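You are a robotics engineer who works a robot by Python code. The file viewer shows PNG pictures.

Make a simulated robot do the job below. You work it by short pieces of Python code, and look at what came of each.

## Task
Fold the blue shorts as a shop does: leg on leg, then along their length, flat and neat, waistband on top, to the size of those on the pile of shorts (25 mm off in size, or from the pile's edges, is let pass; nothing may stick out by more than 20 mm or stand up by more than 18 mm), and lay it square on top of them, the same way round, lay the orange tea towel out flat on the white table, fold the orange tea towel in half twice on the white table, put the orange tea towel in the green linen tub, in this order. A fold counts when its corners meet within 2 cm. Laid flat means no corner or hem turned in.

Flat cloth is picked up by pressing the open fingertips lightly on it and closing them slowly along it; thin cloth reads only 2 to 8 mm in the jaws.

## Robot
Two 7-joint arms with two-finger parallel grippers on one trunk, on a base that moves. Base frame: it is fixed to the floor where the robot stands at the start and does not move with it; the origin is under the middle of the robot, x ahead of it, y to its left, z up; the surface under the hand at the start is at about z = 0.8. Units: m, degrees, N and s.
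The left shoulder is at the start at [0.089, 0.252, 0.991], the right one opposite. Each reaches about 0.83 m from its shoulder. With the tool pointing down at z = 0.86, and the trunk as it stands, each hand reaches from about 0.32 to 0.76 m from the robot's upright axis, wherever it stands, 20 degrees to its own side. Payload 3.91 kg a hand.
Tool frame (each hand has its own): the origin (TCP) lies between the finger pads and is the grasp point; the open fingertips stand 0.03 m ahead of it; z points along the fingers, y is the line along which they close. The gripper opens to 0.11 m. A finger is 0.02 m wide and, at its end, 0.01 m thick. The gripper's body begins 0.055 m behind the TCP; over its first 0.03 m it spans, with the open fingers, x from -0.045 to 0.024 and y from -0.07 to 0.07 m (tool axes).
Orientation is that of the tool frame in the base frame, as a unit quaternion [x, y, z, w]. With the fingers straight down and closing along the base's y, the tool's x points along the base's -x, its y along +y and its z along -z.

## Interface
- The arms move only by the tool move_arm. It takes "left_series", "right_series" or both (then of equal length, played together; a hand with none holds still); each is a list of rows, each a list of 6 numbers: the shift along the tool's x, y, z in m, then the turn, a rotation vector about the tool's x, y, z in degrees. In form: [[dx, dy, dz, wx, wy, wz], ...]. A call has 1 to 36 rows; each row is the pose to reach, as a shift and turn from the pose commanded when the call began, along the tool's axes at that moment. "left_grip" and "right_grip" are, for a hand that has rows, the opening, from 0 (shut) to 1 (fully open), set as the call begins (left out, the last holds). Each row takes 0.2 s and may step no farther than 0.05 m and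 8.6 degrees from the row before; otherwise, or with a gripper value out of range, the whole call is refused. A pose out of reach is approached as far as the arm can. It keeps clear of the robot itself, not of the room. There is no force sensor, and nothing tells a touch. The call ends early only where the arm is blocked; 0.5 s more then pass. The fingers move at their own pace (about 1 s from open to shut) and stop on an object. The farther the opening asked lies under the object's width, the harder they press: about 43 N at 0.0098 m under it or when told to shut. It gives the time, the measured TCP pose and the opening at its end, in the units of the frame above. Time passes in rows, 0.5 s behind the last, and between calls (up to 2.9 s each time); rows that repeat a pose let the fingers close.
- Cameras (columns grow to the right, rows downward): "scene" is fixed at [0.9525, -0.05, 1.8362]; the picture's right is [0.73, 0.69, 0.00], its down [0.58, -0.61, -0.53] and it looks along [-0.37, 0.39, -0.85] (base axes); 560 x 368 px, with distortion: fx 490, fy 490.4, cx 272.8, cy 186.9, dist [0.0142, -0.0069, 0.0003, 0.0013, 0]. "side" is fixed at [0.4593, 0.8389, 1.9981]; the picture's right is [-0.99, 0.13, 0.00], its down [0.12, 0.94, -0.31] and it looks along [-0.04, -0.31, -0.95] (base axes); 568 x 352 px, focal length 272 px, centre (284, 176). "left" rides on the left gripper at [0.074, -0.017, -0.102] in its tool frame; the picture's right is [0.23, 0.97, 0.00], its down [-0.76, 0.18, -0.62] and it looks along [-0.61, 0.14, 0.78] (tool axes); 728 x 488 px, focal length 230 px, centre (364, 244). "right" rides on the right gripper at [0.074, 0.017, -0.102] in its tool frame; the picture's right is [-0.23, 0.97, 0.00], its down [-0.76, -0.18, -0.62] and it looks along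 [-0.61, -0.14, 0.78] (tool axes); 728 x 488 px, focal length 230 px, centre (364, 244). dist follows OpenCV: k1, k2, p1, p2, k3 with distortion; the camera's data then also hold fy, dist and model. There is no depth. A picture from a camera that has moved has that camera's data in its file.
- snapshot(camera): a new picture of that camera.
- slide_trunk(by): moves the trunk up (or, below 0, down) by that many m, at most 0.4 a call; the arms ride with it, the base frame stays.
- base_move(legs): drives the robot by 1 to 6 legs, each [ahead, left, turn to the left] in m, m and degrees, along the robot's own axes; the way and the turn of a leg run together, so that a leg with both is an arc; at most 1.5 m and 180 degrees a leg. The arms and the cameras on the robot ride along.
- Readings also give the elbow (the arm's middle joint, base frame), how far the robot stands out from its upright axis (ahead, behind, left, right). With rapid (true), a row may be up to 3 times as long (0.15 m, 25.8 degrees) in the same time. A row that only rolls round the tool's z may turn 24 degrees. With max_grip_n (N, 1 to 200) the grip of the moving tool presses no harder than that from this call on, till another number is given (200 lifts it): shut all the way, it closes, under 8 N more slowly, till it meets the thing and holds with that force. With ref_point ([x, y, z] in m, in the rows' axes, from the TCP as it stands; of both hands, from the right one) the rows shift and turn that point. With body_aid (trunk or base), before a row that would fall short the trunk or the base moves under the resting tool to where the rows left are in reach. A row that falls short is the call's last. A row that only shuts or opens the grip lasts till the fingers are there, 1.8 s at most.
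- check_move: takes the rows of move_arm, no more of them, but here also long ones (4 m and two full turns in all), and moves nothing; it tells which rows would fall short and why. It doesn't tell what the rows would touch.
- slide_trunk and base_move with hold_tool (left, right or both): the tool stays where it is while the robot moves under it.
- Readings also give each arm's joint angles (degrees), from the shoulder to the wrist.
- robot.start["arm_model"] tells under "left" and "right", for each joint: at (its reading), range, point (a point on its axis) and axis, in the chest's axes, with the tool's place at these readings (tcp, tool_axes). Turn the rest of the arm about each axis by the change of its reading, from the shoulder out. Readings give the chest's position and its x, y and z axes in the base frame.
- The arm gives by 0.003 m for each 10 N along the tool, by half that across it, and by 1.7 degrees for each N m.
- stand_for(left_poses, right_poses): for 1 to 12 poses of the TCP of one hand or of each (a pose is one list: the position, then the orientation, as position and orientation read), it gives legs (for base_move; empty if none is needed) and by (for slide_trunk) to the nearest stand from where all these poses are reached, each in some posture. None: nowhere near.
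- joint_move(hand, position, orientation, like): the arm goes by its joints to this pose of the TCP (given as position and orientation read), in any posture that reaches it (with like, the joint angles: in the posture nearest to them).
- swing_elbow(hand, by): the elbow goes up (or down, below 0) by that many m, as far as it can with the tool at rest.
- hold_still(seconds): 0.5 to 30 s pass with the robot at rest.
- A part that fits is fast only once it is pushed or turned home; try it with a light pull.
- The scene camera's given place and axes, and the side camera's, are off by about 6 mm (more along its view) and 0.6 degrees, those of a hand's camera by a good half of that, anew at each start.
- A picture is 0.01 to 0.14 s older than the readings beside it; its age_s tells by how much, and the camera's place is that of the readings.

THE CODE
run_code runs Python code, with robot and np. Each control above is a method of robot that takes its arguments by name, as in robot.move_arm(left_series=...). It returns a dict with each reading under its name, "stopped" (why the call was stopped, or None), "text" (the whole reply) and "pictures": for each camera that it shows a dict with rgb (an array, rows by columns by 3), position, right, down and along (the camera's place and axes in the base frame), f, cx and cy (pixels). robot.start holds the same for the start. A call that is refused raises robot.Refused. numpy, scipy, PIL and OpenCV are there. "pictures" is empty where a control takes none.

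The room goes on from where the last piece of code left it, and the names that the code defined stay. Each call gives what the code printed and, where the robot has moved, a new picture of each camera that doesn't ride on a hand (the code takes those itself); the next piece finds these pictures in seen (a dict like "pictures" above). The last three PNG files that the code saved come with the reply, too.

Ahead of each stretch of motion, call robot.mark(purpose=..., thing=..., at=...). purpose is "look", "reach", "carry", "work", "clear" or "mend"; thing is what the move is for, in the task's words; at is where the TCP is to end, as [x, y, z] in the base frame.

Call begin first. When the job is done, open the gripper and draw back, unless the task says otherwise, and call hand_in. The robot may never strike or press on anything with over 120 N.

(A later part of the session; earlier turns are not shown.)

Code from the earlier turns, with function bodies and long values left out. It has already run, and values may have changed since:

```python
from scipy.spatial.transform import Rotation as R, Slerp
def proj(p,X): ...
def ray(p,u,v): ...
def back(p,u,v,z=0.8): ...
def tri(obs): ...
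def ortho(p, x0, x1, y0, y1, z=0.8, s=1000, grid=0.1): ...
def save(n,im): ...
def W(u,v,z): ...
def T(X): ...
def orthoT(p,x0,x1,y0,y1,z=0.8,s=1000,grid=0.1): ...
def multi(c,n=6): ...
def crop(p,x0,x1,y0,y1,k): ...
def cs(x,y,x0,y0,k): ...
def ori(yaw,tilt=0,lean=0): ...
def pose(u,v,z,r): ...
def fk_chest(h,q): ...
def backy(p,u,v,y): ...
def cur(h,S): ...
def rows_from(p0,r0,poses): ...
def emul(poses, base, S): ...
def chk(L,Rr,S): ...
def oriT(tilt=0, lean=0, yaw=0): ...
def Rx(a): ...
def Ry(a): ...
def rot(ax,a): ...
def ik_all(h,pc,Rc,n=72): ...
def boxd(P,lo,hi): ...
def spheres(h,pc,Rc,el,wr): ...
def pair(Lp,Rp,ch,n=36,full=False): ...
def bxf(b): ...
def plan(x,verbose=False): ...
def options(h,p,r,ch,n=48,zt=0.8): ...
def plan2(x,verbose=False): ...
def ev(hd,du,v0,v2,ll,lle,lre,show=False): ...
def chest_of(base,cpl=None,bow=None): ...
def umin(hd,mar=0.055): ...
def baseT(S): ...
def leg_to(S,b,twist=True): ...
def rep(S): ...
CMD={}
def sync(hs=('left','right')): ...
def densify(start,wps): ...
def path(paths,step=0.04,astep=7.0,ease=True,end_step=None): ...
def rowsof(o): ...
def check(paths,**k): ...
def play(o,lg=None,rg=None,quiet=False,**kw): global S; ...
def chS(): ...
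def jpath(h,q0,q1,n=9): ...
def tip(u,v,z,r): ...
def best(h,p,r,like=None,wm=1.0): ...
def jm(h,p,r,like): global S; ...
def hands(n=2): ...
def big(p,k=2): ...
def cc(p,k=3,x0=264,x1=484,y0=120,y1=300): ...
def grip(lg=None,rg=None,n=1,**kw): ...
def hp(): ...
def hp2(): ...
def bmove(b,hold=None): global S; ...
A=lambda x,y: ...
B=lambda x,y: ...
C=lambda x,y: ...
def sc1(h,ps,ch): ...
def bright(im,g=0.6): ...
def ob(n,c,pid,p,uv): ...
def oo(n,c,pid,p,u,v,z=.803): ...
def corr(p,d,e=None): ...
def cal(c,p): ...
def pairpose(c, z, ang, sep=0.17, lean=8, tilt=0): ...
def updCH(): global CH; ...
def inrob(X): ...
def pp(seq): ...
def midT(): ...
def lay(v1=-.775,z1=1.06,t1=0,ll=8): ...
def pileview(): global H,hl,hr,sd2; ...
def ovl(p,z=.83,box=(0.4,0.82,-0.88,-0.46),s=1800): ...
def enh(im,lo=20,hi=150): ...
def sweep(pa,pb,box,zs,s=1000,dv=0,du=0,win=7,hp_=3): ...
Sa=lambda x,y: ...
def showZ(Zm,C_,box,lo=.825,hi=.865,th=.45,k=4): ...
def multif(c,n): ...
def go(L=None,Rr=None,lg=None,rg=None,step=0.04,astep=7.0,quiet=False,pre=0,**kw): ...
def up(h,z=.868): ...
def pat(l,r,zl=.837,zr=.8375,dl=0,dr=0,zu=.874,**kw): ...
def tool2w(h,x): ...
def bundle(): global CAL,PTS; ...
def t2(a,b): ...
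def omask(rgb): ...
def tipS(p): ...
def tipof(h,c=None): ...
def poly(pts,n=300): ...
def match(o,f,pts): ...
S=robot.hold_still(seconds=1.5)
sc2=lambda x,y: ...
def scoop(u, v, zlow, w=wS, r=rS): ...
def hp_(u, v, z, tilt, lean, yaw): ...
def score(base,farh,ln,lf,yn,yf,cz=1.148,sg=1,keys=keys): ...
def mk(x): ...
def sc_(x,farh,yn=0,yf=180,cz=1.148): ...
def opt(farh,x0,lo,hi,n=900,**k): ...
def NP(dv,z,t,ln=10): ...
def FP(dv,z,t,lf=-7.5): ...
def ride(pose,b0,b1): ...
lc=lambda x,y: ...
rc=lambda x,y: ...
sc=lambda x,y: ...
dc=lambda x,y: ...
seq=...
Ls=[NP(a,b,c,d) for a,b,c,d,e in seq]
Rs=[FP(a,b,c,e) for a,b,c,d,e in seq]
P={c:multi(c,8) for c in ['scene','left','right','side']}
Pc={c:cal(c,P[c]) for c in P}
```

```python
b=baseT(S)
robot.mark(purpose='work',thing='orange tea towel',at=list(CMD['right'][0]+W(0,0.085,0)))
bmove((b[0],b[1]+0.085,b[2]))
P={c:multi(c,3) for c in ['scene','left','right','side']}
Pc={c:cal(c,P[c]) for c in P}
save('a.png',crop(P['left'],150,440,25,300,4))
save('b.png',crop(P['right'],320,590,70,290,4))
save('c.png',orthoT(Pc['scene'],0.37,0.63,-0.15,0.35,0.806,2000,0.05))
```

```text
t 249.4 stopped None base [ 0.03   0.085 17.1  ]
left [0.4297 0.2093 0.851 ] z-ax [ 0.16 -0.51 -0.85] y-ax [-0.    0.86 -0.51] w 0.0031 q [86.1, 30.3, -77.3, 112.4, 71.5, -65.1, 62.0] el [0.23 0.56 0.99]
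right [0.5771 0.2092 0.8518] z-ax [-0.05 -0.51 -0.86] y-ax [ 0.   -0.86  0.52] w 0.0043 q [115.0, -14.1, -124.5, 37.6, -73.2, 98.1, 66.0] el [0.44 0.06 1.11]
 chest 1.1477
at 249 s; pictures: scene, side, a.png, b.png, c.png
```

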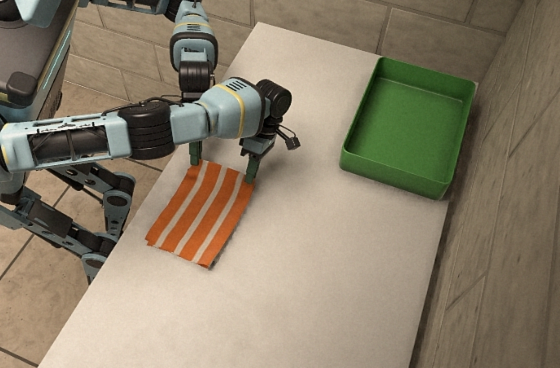

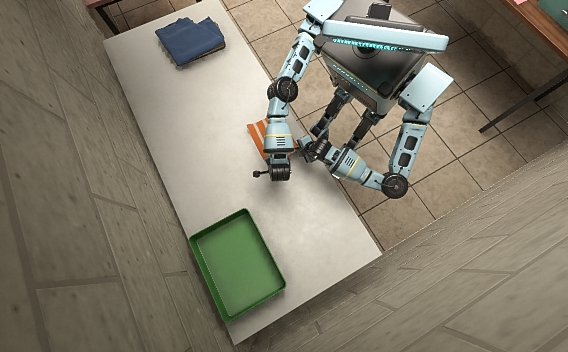

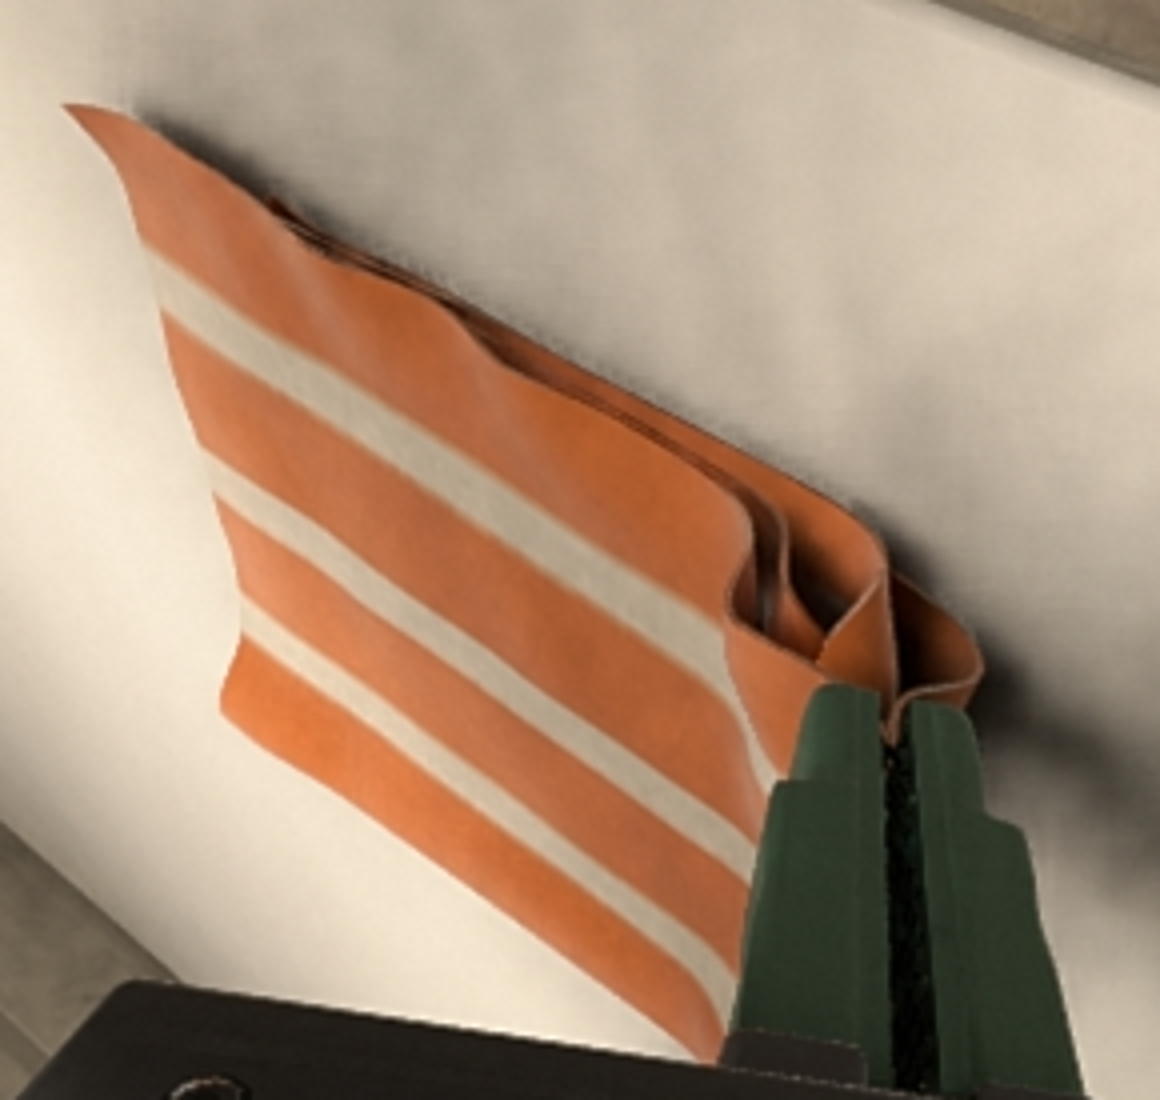

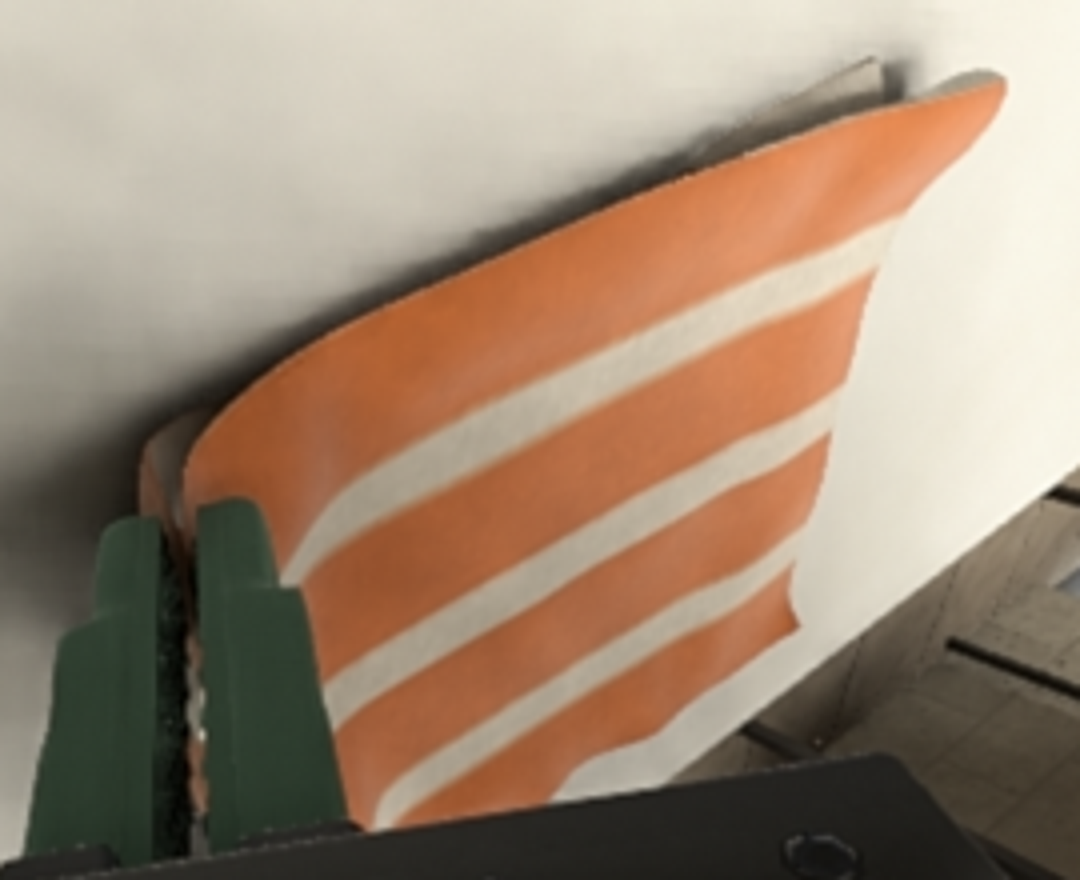

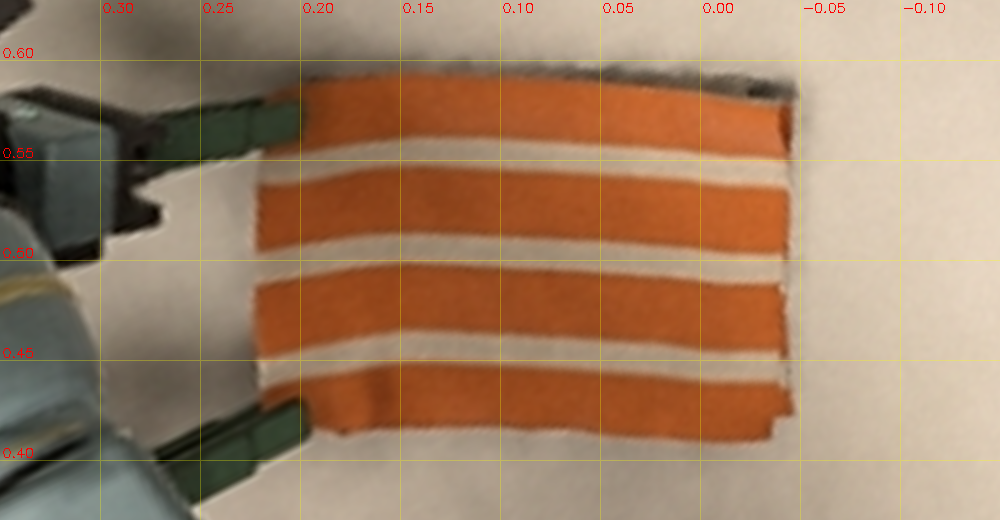

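```python
P={c:multi(c,10) for c in ['scene','left','right','side']}
Pc={c:cal(c,P[c]) for c in P}
save('a.png',bright(crop(P['left'],155,275,35,125,12)) if False else crop(P['left'],155,275,35,125,12))
save('b.png',np.hstack([crop(P['right'],490,585,70,140,10),crop(P['scene'],190,240,235,285,14)]))
save('c.png',np.hstack([crop(P['scene'],135,185,220,270,14),crop(P['side'],238,288,108,158,14)]))
lc=lambda x,y:cs(x,y,150,25,4); rc=lambda x,y:cs(x,y,320,70,4)
for n,a in [('bot near',(270,200)),('C',(63,105))]:
    print(n,[T(back(Pc['left'],*lc(*a),z)).round(3) for z in [0.799,0.805,0.815,0.825]])
for n,a in [('bot far',(877,57)),('top far',(985,72))]:
    print(n,[T(back(Pc['right'],*rc(*a),z)).round(3) for z in [0.799,0.805,0.815,0.825]])
X,e=tri([(Pc['left'],*lc(63,105)),(Pc['right'],*rc(800,628))]); print('C',T(X).round(3),e)
```

```text
bot near [array([0.418, 0.022, 0.799]), array([0.414, 0.032, 0.805]), array([0.409, 0.048, 0.815]), array([0.403, 0.064, 0.825])]
C [array([ 0.422, -0.047,  0.799]), array([ 0.418, -0.034,  0.805]), array([ 0.412, -0.013,  0.815]), array([0.406, 0.008, 0.825])]
bot far [array([ 0.591, -0.027,  0.799]), array([ 0.594, -0.016,  0.805]), array([0.599, 0.003, 0.815]), array([0.604, 0.022, 0.825])]
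top far [array([ 0.574, -0.08 ,  0.799]), array([ 0.577, -0.067,  0.805]), array([ 0.583, -0.044,  0.815]), array([ 0.589, -0.022,  0.825])]
C [ 0.417 -0.033  0.809] [array([-5.2, -0.6]), array([-2.8, -0.4])]
at 249 s; pictures: a.png, b.png, c.png
```

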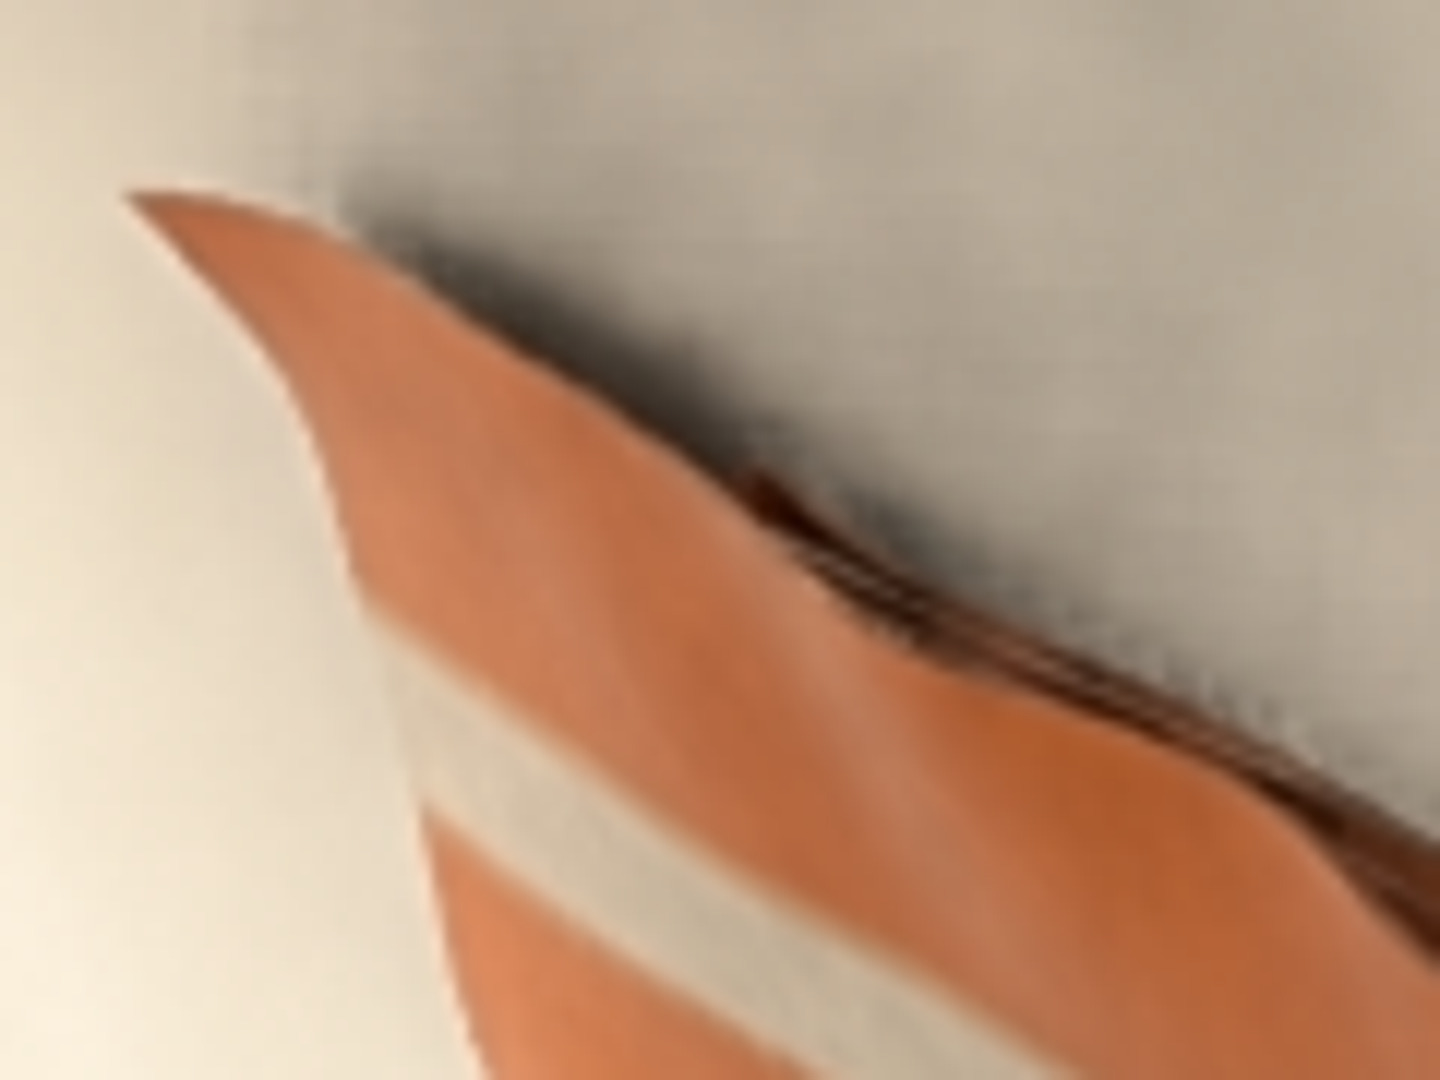

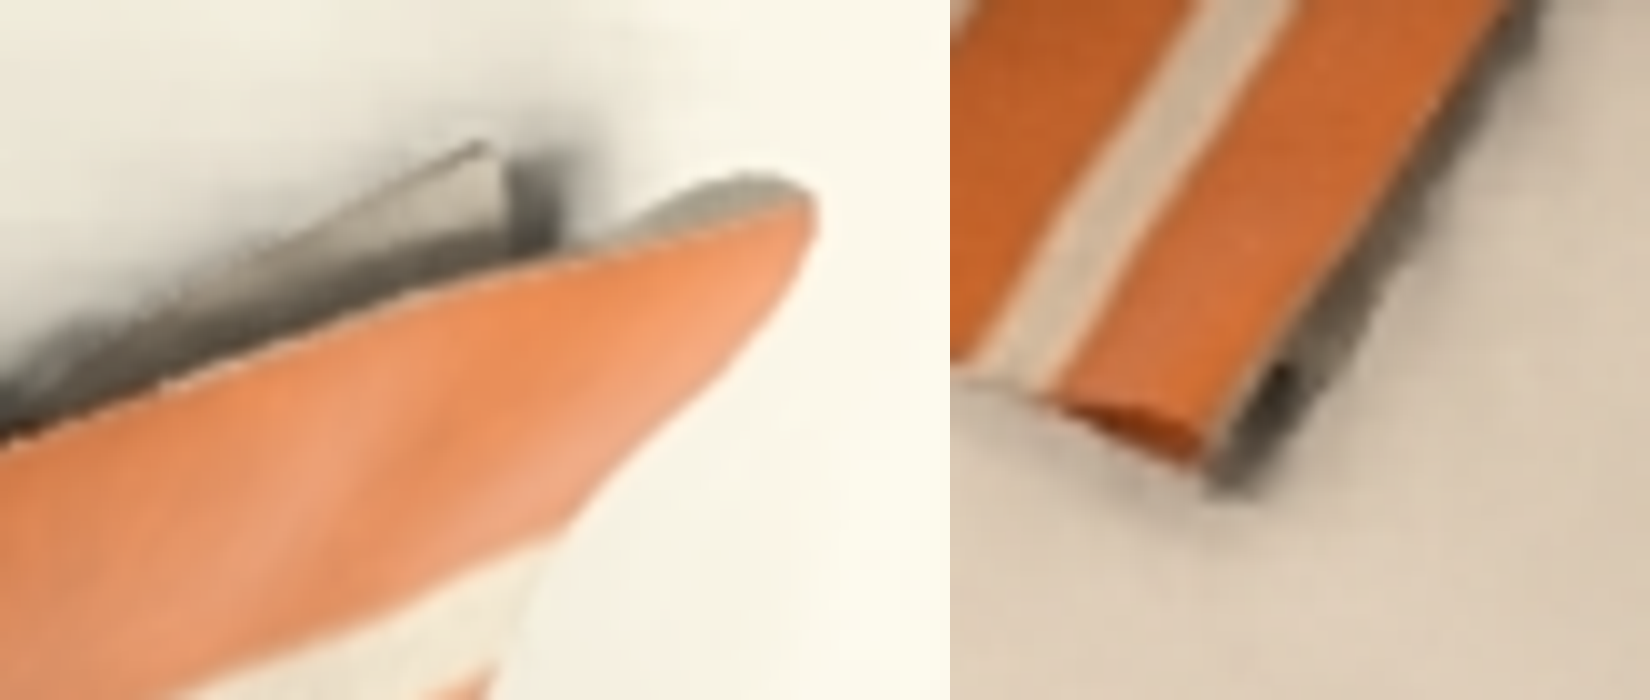

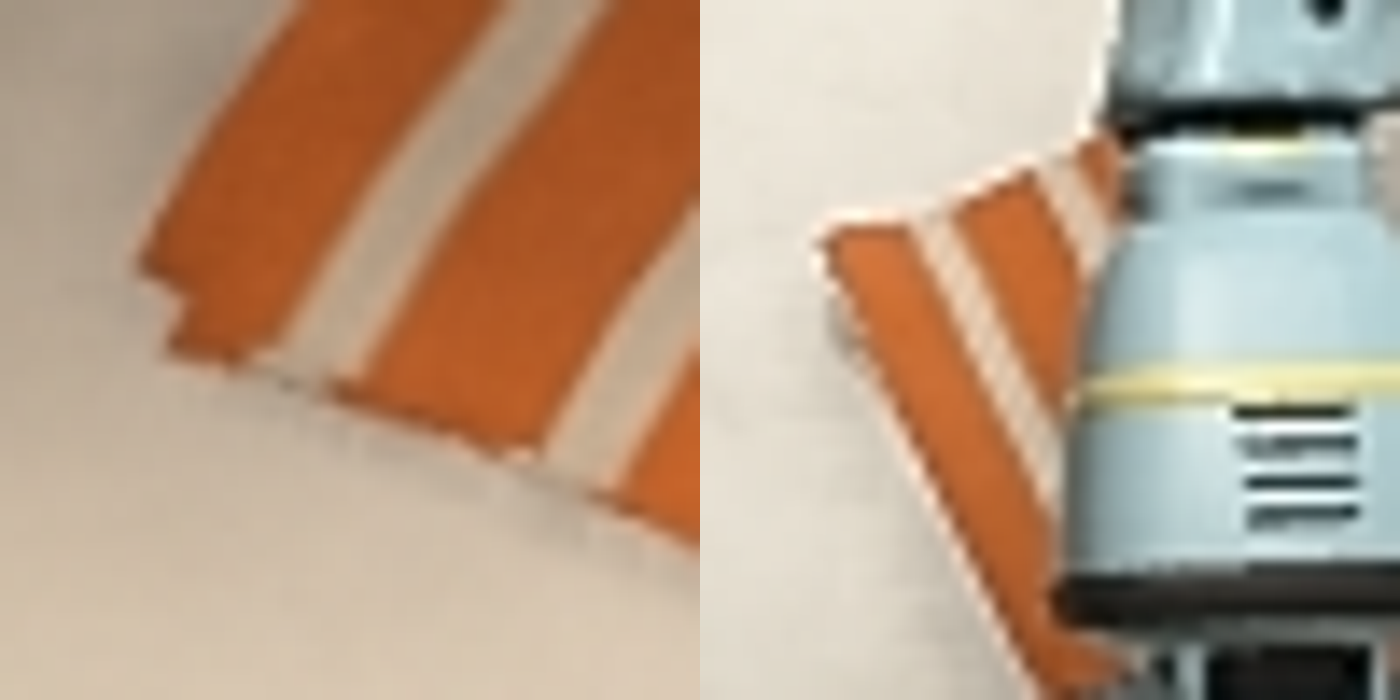

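```python
def PP(u,v,z,psi,tilt,ln=7,lf=-5,sep=0.141):
    Rz=R.from_euler('z',psi,degrees=True); d=np.array([np.cos(np.radians(psi)),np.sin(np.radians(psi))])*sep/2
    rl=Rz*hp_(0,0,0,tilt,ln,0)[1]; rr=Rz*hp_(0,0,0,tilt,lf,180)[1]
    return tip(u-d[0],v-d[1],z,rl),tip(u+d[0],v+d[1],z,rr)
print(tipof('left'),tipof('right'),baseT(S))
for bu in [0.05,0.09,0.12]:
    ch=chest_of((bu,0.13,0))
    print(bu,[round(float(pair(*PP(u,0.13,z,-90,t),ch)),3) for u,z,t in [(0.335,1.075,30),(0.335,1.075,15),(0.335,0.95,30),(0.335,0.84,30),(0.5,0.83,30),(0.66,0.822,30),(0.66,0.822,15),(0.69,0.82,10)]])
b0=baseT(S); B3=(0.07,0.13,0)
end=[ride(x,B3,b0) for x in PP(0.335,0.13,1.075,-90,30)]; ce=(tipof('left',end[0])+tipof('right',end[1]))/2; print(ce)
way=[(0.50,0.165,0.89,0,30),(0.485,0.11,0.98,-10,30),(0.44,0.09,1.06,-32,30),(0.37,0.125,1.075,-56,30),(ce[0],ce[1],1.075,-90+b0[2],30)]
PW=[PP(*w) for w in way]
for a,b in PW: print(pair(a,b,chS(),full=True))
check({'left':[a for a,b in PW],'right':[b for a,b in PW]},step=0.03,astep=6)
```

```text
[0.43448625 0.19410114 0.82556781] [0.57572278 0.19378535 0.82612345] [ 0.03026716  0.08502317 17.1       ]
0.05 [0.06, 0.031, 0.063, 0.063, 0.063, -0.084, 0.025, 0.004]
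0.09 [0.02, -0.009, 0.048, 0.061, 0.063, -0.008, 0.063, 0.063]
0.12 [-0.009, -0.037, 0.031, 0.044, 0.063, 0.049, 0.063, 0.063]
[0.28355231 0.16294385 1.075     ]
(np.float64(0.052385446645672545), array([ 72.,  15., -51., 114.,  64., -95.,  61.]), array([ 129.,   -7., -130.,   55.,  120.,  -95., -111.]), array([0.23, 0.48, 0.92]), array([0.45, 0.02, 1.19]))
(np.float64(0.05522970970107892), array([ 88.,  10., -55., 112.,  79., -96.,  65.]), array([ 142.,    7., -128.,   74.,  126.,  -98., -100.]), array([0.29, 0.46, 1.  ]), array([ 0.46, -0.06,  1.27]))
(np.float64(0.042659360944147316), array([105.,  11., -58., 107., 103., -95.,  50.]), array([ 153.,   19., -125.,   87.,  138., -102.,  -78.]), array([0.32, 0.48, 1.09]), array([ 0.45, -0.14,  1.32]))
(np.float64(0.053502447053380135), array([116.,  21., -67., 110., 124., -95.,  25.]), array([ 154.,   27., -116.,  103.,  147.,  -94.,  -42.]), array([0.29, 0.53, 1.15]), array([ 0.44, -0.18,  1.32]))
(np.float64(0.04210620282389587), array([118.,  28., -68., 120., 133., -97.,  13.]), array([118.,  27., -67., 120., 133., -99.,  14.]), array([0.27, 0.56, 1.16]), array([ 0.5 , -0.17,  1.16]))
19 every row is in reach
at 249 s; pictures: scene, side
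```

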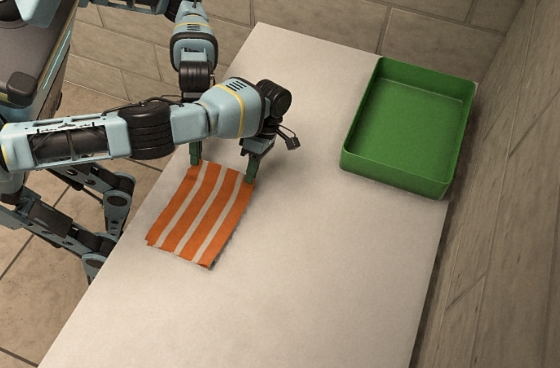

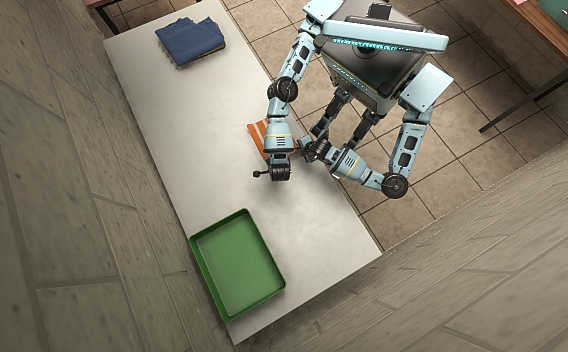

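```python
for B3 in [(0.06,0.13,0),(0.06,0.18,-10),(0.06,0.21,-17)]:
    drag=[(0.33,0.13,1.075,-90,30),(0.33,0.13,0.95,-90,30),(0.335,0.13,0.85,-90,30),(0.40,0.13,0.83,-90,30),(0.52,0.13,0.826,-90,28),(0.66,0.13,0.822,-90,15)]
    DW=[PP(*w) for w in drag]
    ch=chest_of(B3); print(B3,[round(float(pair(a,b,ch)),3) for a,b in DW])
    Le=emul([a for a,b in DW],B3,S); Re=emul([b for a,b in DW],B3,S)
    ce=(tipof('left',Le[0])+tipof('right',Re[0]))/2; pe=-90+b0[2]-B3[2]
    way=[(0.50,0.165,0.89,0,30),(0.485,0.11,0.98,pe*0.13,30),(0.44,0.09,1.06,pe*0.44,30),(0.37,(0.09+ce[1])/2,1.075,pe*0.77,30)]
    PW=[PP(*w) for w in way]
    print(ce.round(3),pe,chk([a for a,b in PW]+Le,[b for a,b in PW]+Re,S)['text'])
```

```text
(0.06, 0.13, 0) [0.045, 0.063, 0.063, 0.063, 0.063, 0.044]
[0.288 0.164 1.075] -72.9 every row is in reach
(0.06, 0.18, -10) [0.037, 0.051, 0.063, 0.063, 0.063, -0.023]
[0.293 0.164 1.075] -62.900000000000006 right hand would fall short: row 10 (row 10: the arm is stretched; short by 0.023 m and 2.0 degrees; the last pose is in reach with the trunk moved by -0.05 m; with body_aid the robot looks for a place from which the rows are in reach)
(0.06, 0.21, -17) [0.035, 0.042, 0.055, 0.063, 0.063, -0.076]
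[0.299 0.17  1.075] -55.900000000000006 right hand would fall short: row 10 (row 10: the arm is stretched; short by 0.066 m and 7.0 degrees; no clear posture reaches the last pose from here; it does with the base 0.1 m ahead and 0.0 to the left; it does with the tool turned by [24.0, -17.0, -3.0] degrees about the base axes; with body_aid the robot looks for a place from which the rows are in reach)
at 249 s; pictures: scene, side
```

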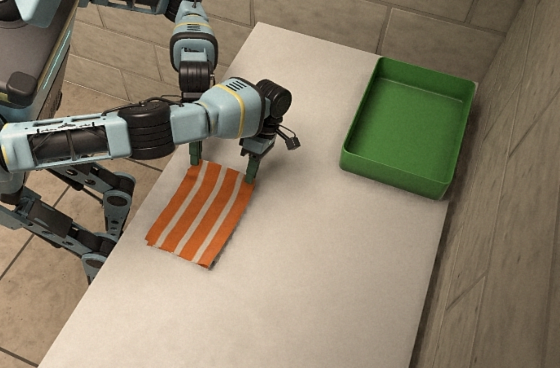

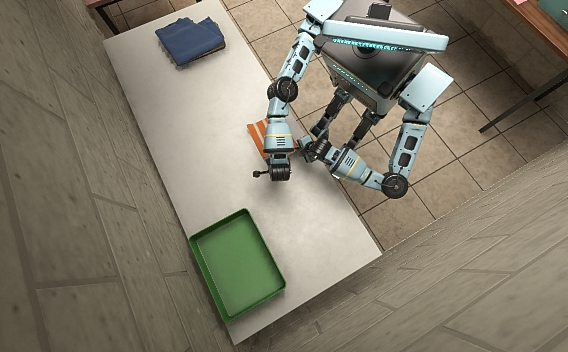

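```python
B3=(0.06,0.13,0)
top=PP(0.328,0.13,1.075,-90,30); Le=emul([top[0]],B3,S); Re=emul([top[1]],B3,S)
ce=(tipof('left',Le[0])+tipof('right',Re[0]))/2; pe=-90+b0[2]
way=[(0.503,0.165,0.89,0,30),(0.49,0.11,0.98,pe*0.1,30),(0.445,0.09,1.065,pe*0.42,30),(0.37,(0.09+ce[1])/2,1.075,pe*0.77,30)]
PW=[PP(*w) for w in way]
robot.mark(purpose='mend',thing='orange tea towel',at=list(PP(0.66,0.13,0.822,-90,15)[1][0]))
go([a for a,b in PW]+Le,[b for a,b in PW]+Re,step=0.03,astep=6)
bmove(B3)
P={c:multi(c,1) for c in ['scene','left','right','side']}
Pc={c:cal(c,P[c]) for c in P}
save('a.png',np.vstack([P['left']['rgb'],P['right']['rgb']]))
save('b.png',big(P['scene'],2))
```

```text
t 254.1 stopped None base [ 0.03   0.085 17.1  ]
left [0.2793 0.2386 1.1007] z-ax [-0.44 -0.26 -0.86] y-ax [ 0.83  0.26 -0.5 ] w 0.0030 q [111.7, 25.7, -61.3, 119.9, 129.6, -102.6, 17.1] el [0.28 0.55 1.13]
right [0.3221 0.0988 1.1011] z-ax [-0.5  -0.07 -0.86] y-ax [-0.83 -0.26  0.5 ] w 0.0042 q [161.1, 26.1, -115.3, 119.2, -23.4, 74.7, 159.5] el [ 0.42 -0.19  1.35]
left joints allow a turn about the tool's z of: [200.0, -200.0] | right joints allow a turn about the tool's z of: [20.0, -360.0] chest 1.1492
err mm {'left': array([ 0.5, -0.4, -0.1]), 'right': array([-0.1,  0.5,  0.2])} 19 rows
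t 255.7 stopped None base [ 0.057  0.132 -0.1  ]
left [0.342  0.2024 1.1009] z-ax [-0.49 -0.12 -0.86] y-ax [ 0.87  0.   -0.5 ] w 0.0030 q [111.7, 25.7, -61.2, 119.9, 129.6, -102.6, 17.2] el [0.43 0.5  1.13]
right [0.3417 0.0558 1.1009] z-ax [-0.5   0.09 -0.86] y-ax [-0.87  0.    0.5 ] w 0.0042 q [161.2, 26.2, -115.4, 119.3, -23.4, 74.4, 159.7] el [ 0.35 -0.24  1.35]
 chest 1.1491
at 256 s; pictures: scene, side, a.png, b.png
```

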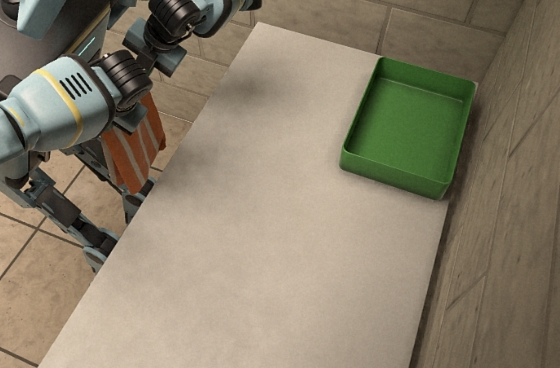

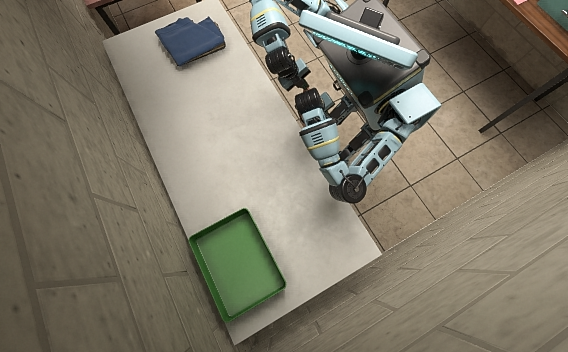

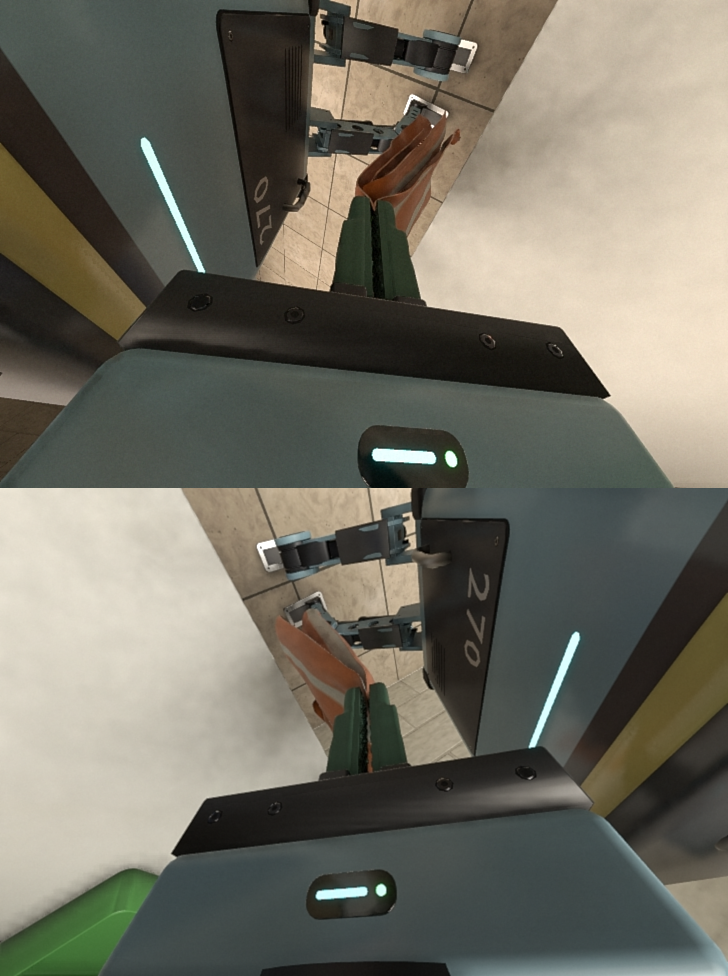

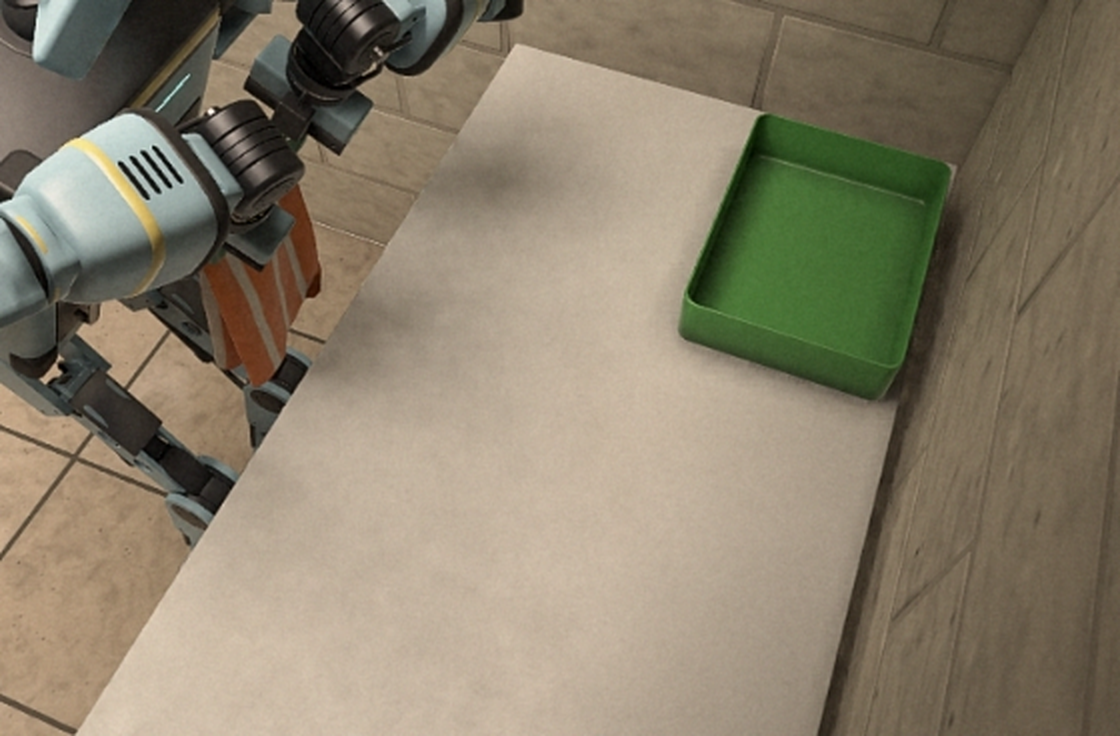

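```python
P={c:multi(c,6) for c in ['scene','left','right','side']}
Pc={c:cal(c,P[c]) for c in P}
save('a.png',np.hstack([crop(P['left'],345,485,95,255,7),crop(P['right'],255,385,110,270,7)]))
save('b.png',np.hstack([crop(P['scene'],90,180,90,200,9),crop(P['left'],415,475,105,171,15)]))
```

```text
at 259 s; pictures: a.png, b.png
```

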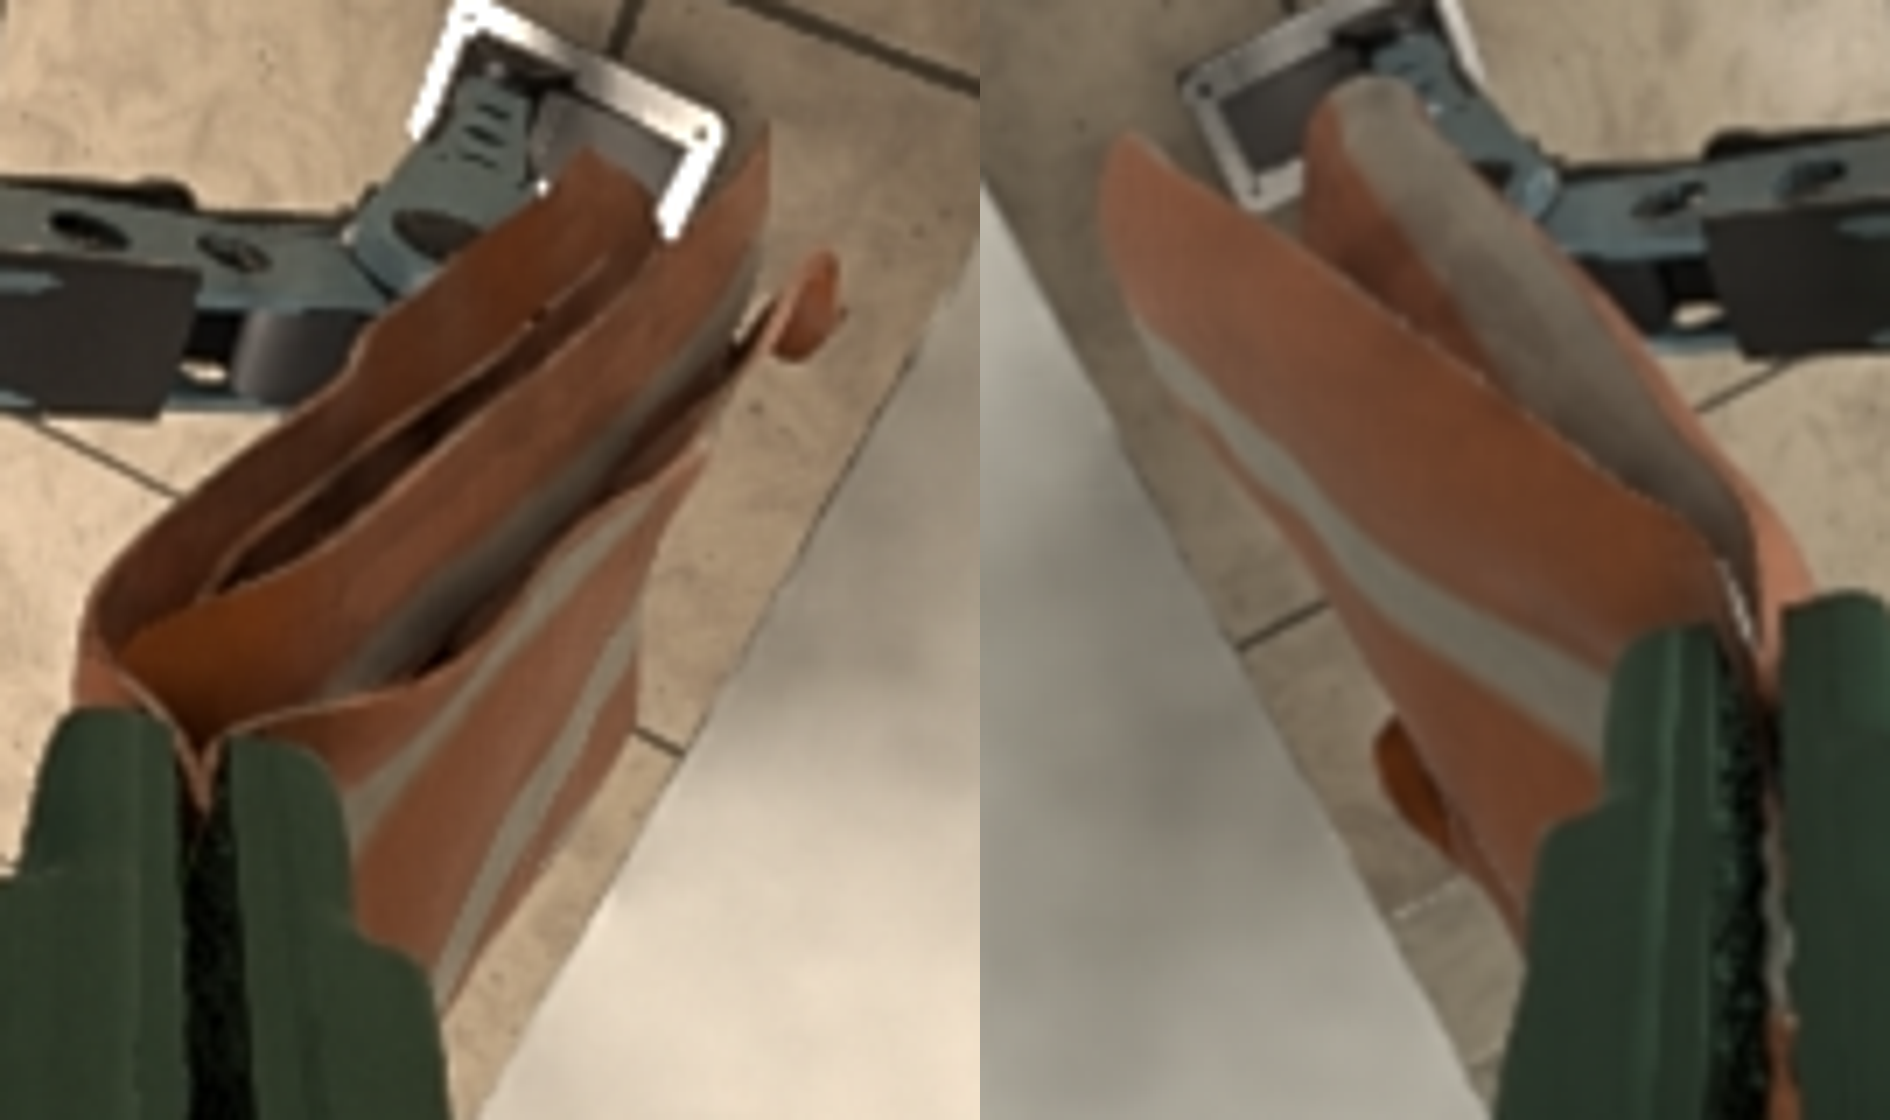

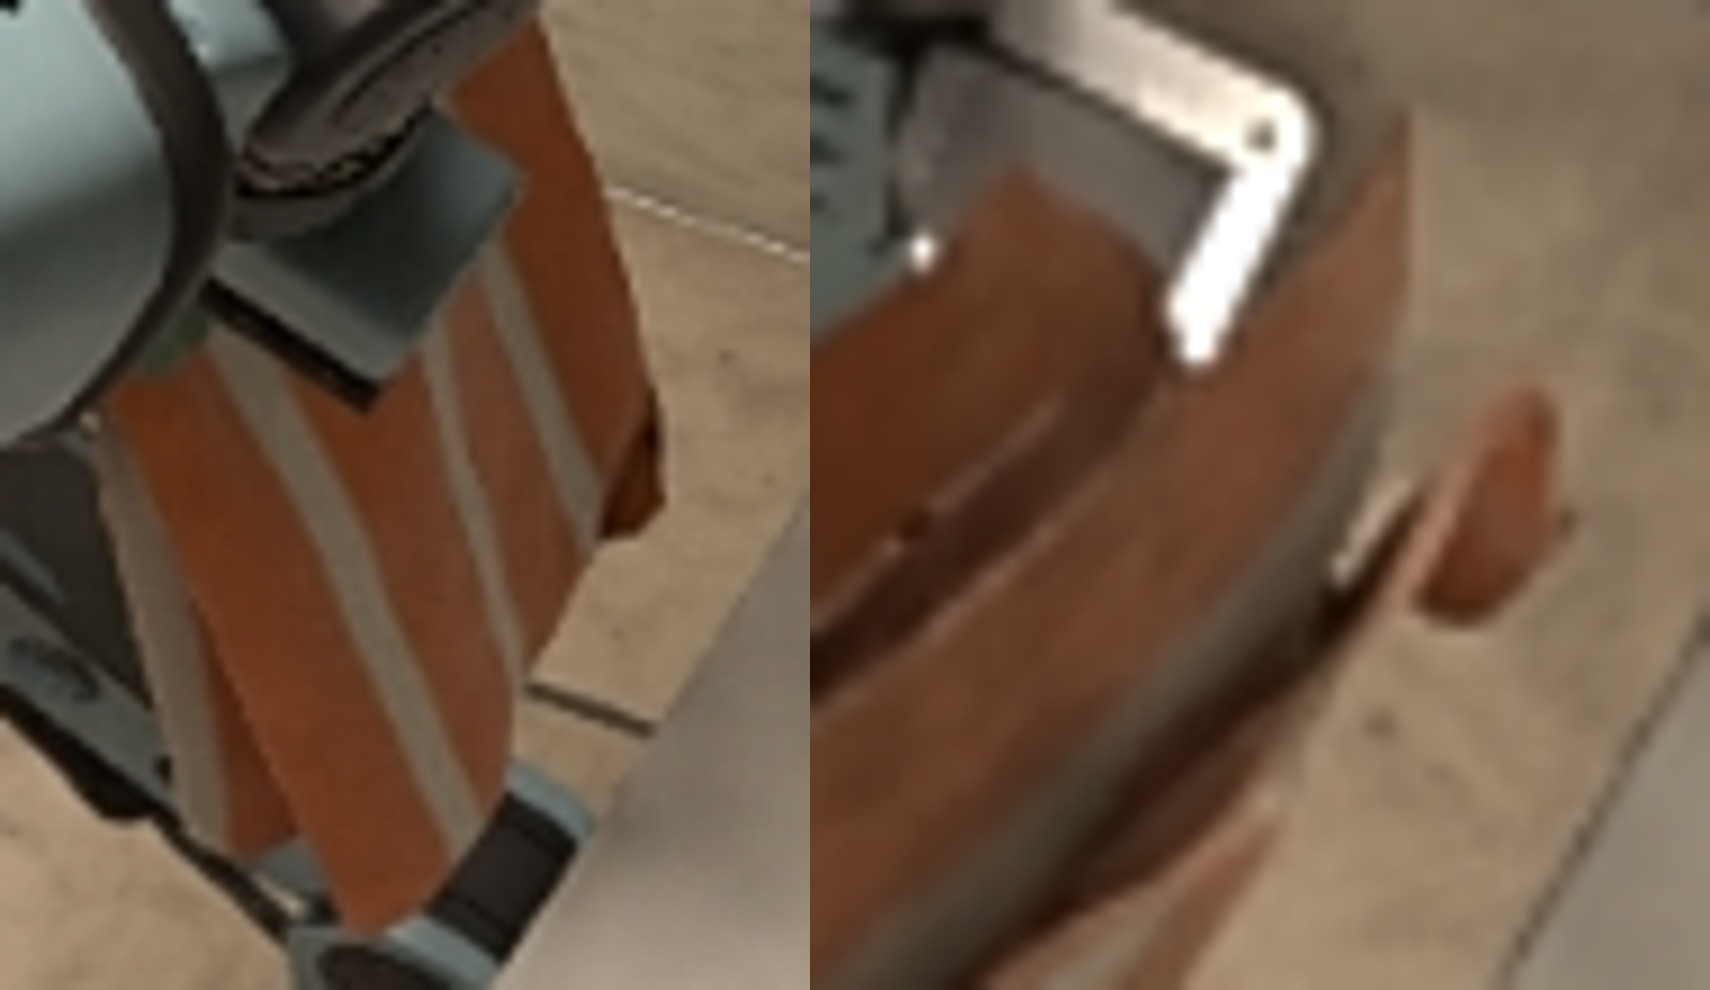

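```python
lc=lambda x,y:(Pc['left'],*cs(x,y,345,95,7)); rc=lambda x,y:(Pc['right'],*cs(x-980,y,255,110,7)); sc=lambda x,y:(Pc['scene'],*cs(x,y,90,90,9))
for n,o in [('hook',[lc(820,252),sc(660,500)]),('tip',[lc(845,312),sc(650,385)]),('hook2',[lc(790,360),sc(610,538)]),('farL',[rc(1125,130),sc(355,938)]),('farR',[rc(1360,75),sc(215,860)])]:
    X,e=tri(o); print(n,T(X).round(3),e)
print(tipof('left'),tipof('right'))
print([T(back(Pc['left'],*lc(*a)[1:],0.80)).round(3) for a in [(900,365),(700,735),(520,1060)]])
```

```text
hook [0.331 0.205 0.833] [array([ 1.5, -0.2]), array([-0.8, -0. ])]
tip [0.341 0.209 0.885] [array([-2. ,  0.3]), array([0.9, 0. ])]
hook2 [0.332 0.185 0.839] [array([-2. ,  0.2]), array([1. , 0.1])]
farL [0.324 0.047 0.826] [array([-0. ,  1.6]), array([-0.7,  0.5])]
farR [0.275 0.055 0.824] [array([-0.3,  1.7]), array([-0.9,  0.4])]
[0.32714941 0.19883264 1.07504745] [0.32676067 0.05856102 1.07505244]
[array([0.351, 0.183, 0.8  ]), array([0.354, 0.09 , 0.8  ]), array([ 0.356, -0.027,  0.8  ])]
at 259 s; pictures: none, as the robot has not moved
```

```python
way=[(0.325,0.1287,1.02,-90,30),(0.33,0.1287,0.962,-90,30),(0.375,0.1287,0.95,-90,30),(0.405,0.1287,0.975,-90,30),(0.405,0.1287,1.02,-90,30),(0.385,0.1287,1.068,-90,30)]
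PW=[PP(*w) for w in way]
go([a for a,b in PW],[b for a,b in PW],step=0.02)
P={c:multi(c,1) for c in ['scene','left','right','side']}
Pc={c:cal(c,P[c]) for c in P}
save('a.png',np.hstack([crop(P['left'],345,505,95,255,6),crop(P['right'],245,385,110,270,6)]))
save('b.png',crop(P['scene'],100,230,90,230,7))
```

```text
t 262.3 stopped None base [ 0.057  0.133 -0.1  ]
left [0.4005 0.2036 1.0933] z-ax [-0.49 -0.12 -0.86] y-ax [ 0.87 -0.   -0.5 ] w 0.0030 q [116.3, 27.4, -69.4, 109.2, 128.3, -103.1, 4.0] el [0.43 0.51 1.15]
right [0.4005 0.0561 1.0941] z-ax [-0.5   0.09 -0.86] y-ax [-0.87 -0.    0.5 ] w 0.0042 q [156.9, 23.8, -117.7, 108.4, -26.2, 79.8, 153.7] el [ 0.37 -0.23  1.33]
left joints allow a turn about the tool's z of: [180.0, -200.0] | right joints allow a turn about the tool's z of: [30.0, -360.0] chest 1.1501
err mm {'left': array([ 0.6,  0.7, -0.5]), 'right': array([0.6, 0.5, 0.2])} 16 rows
at 263 s; pictures: scene, side, a.png, b.png
```

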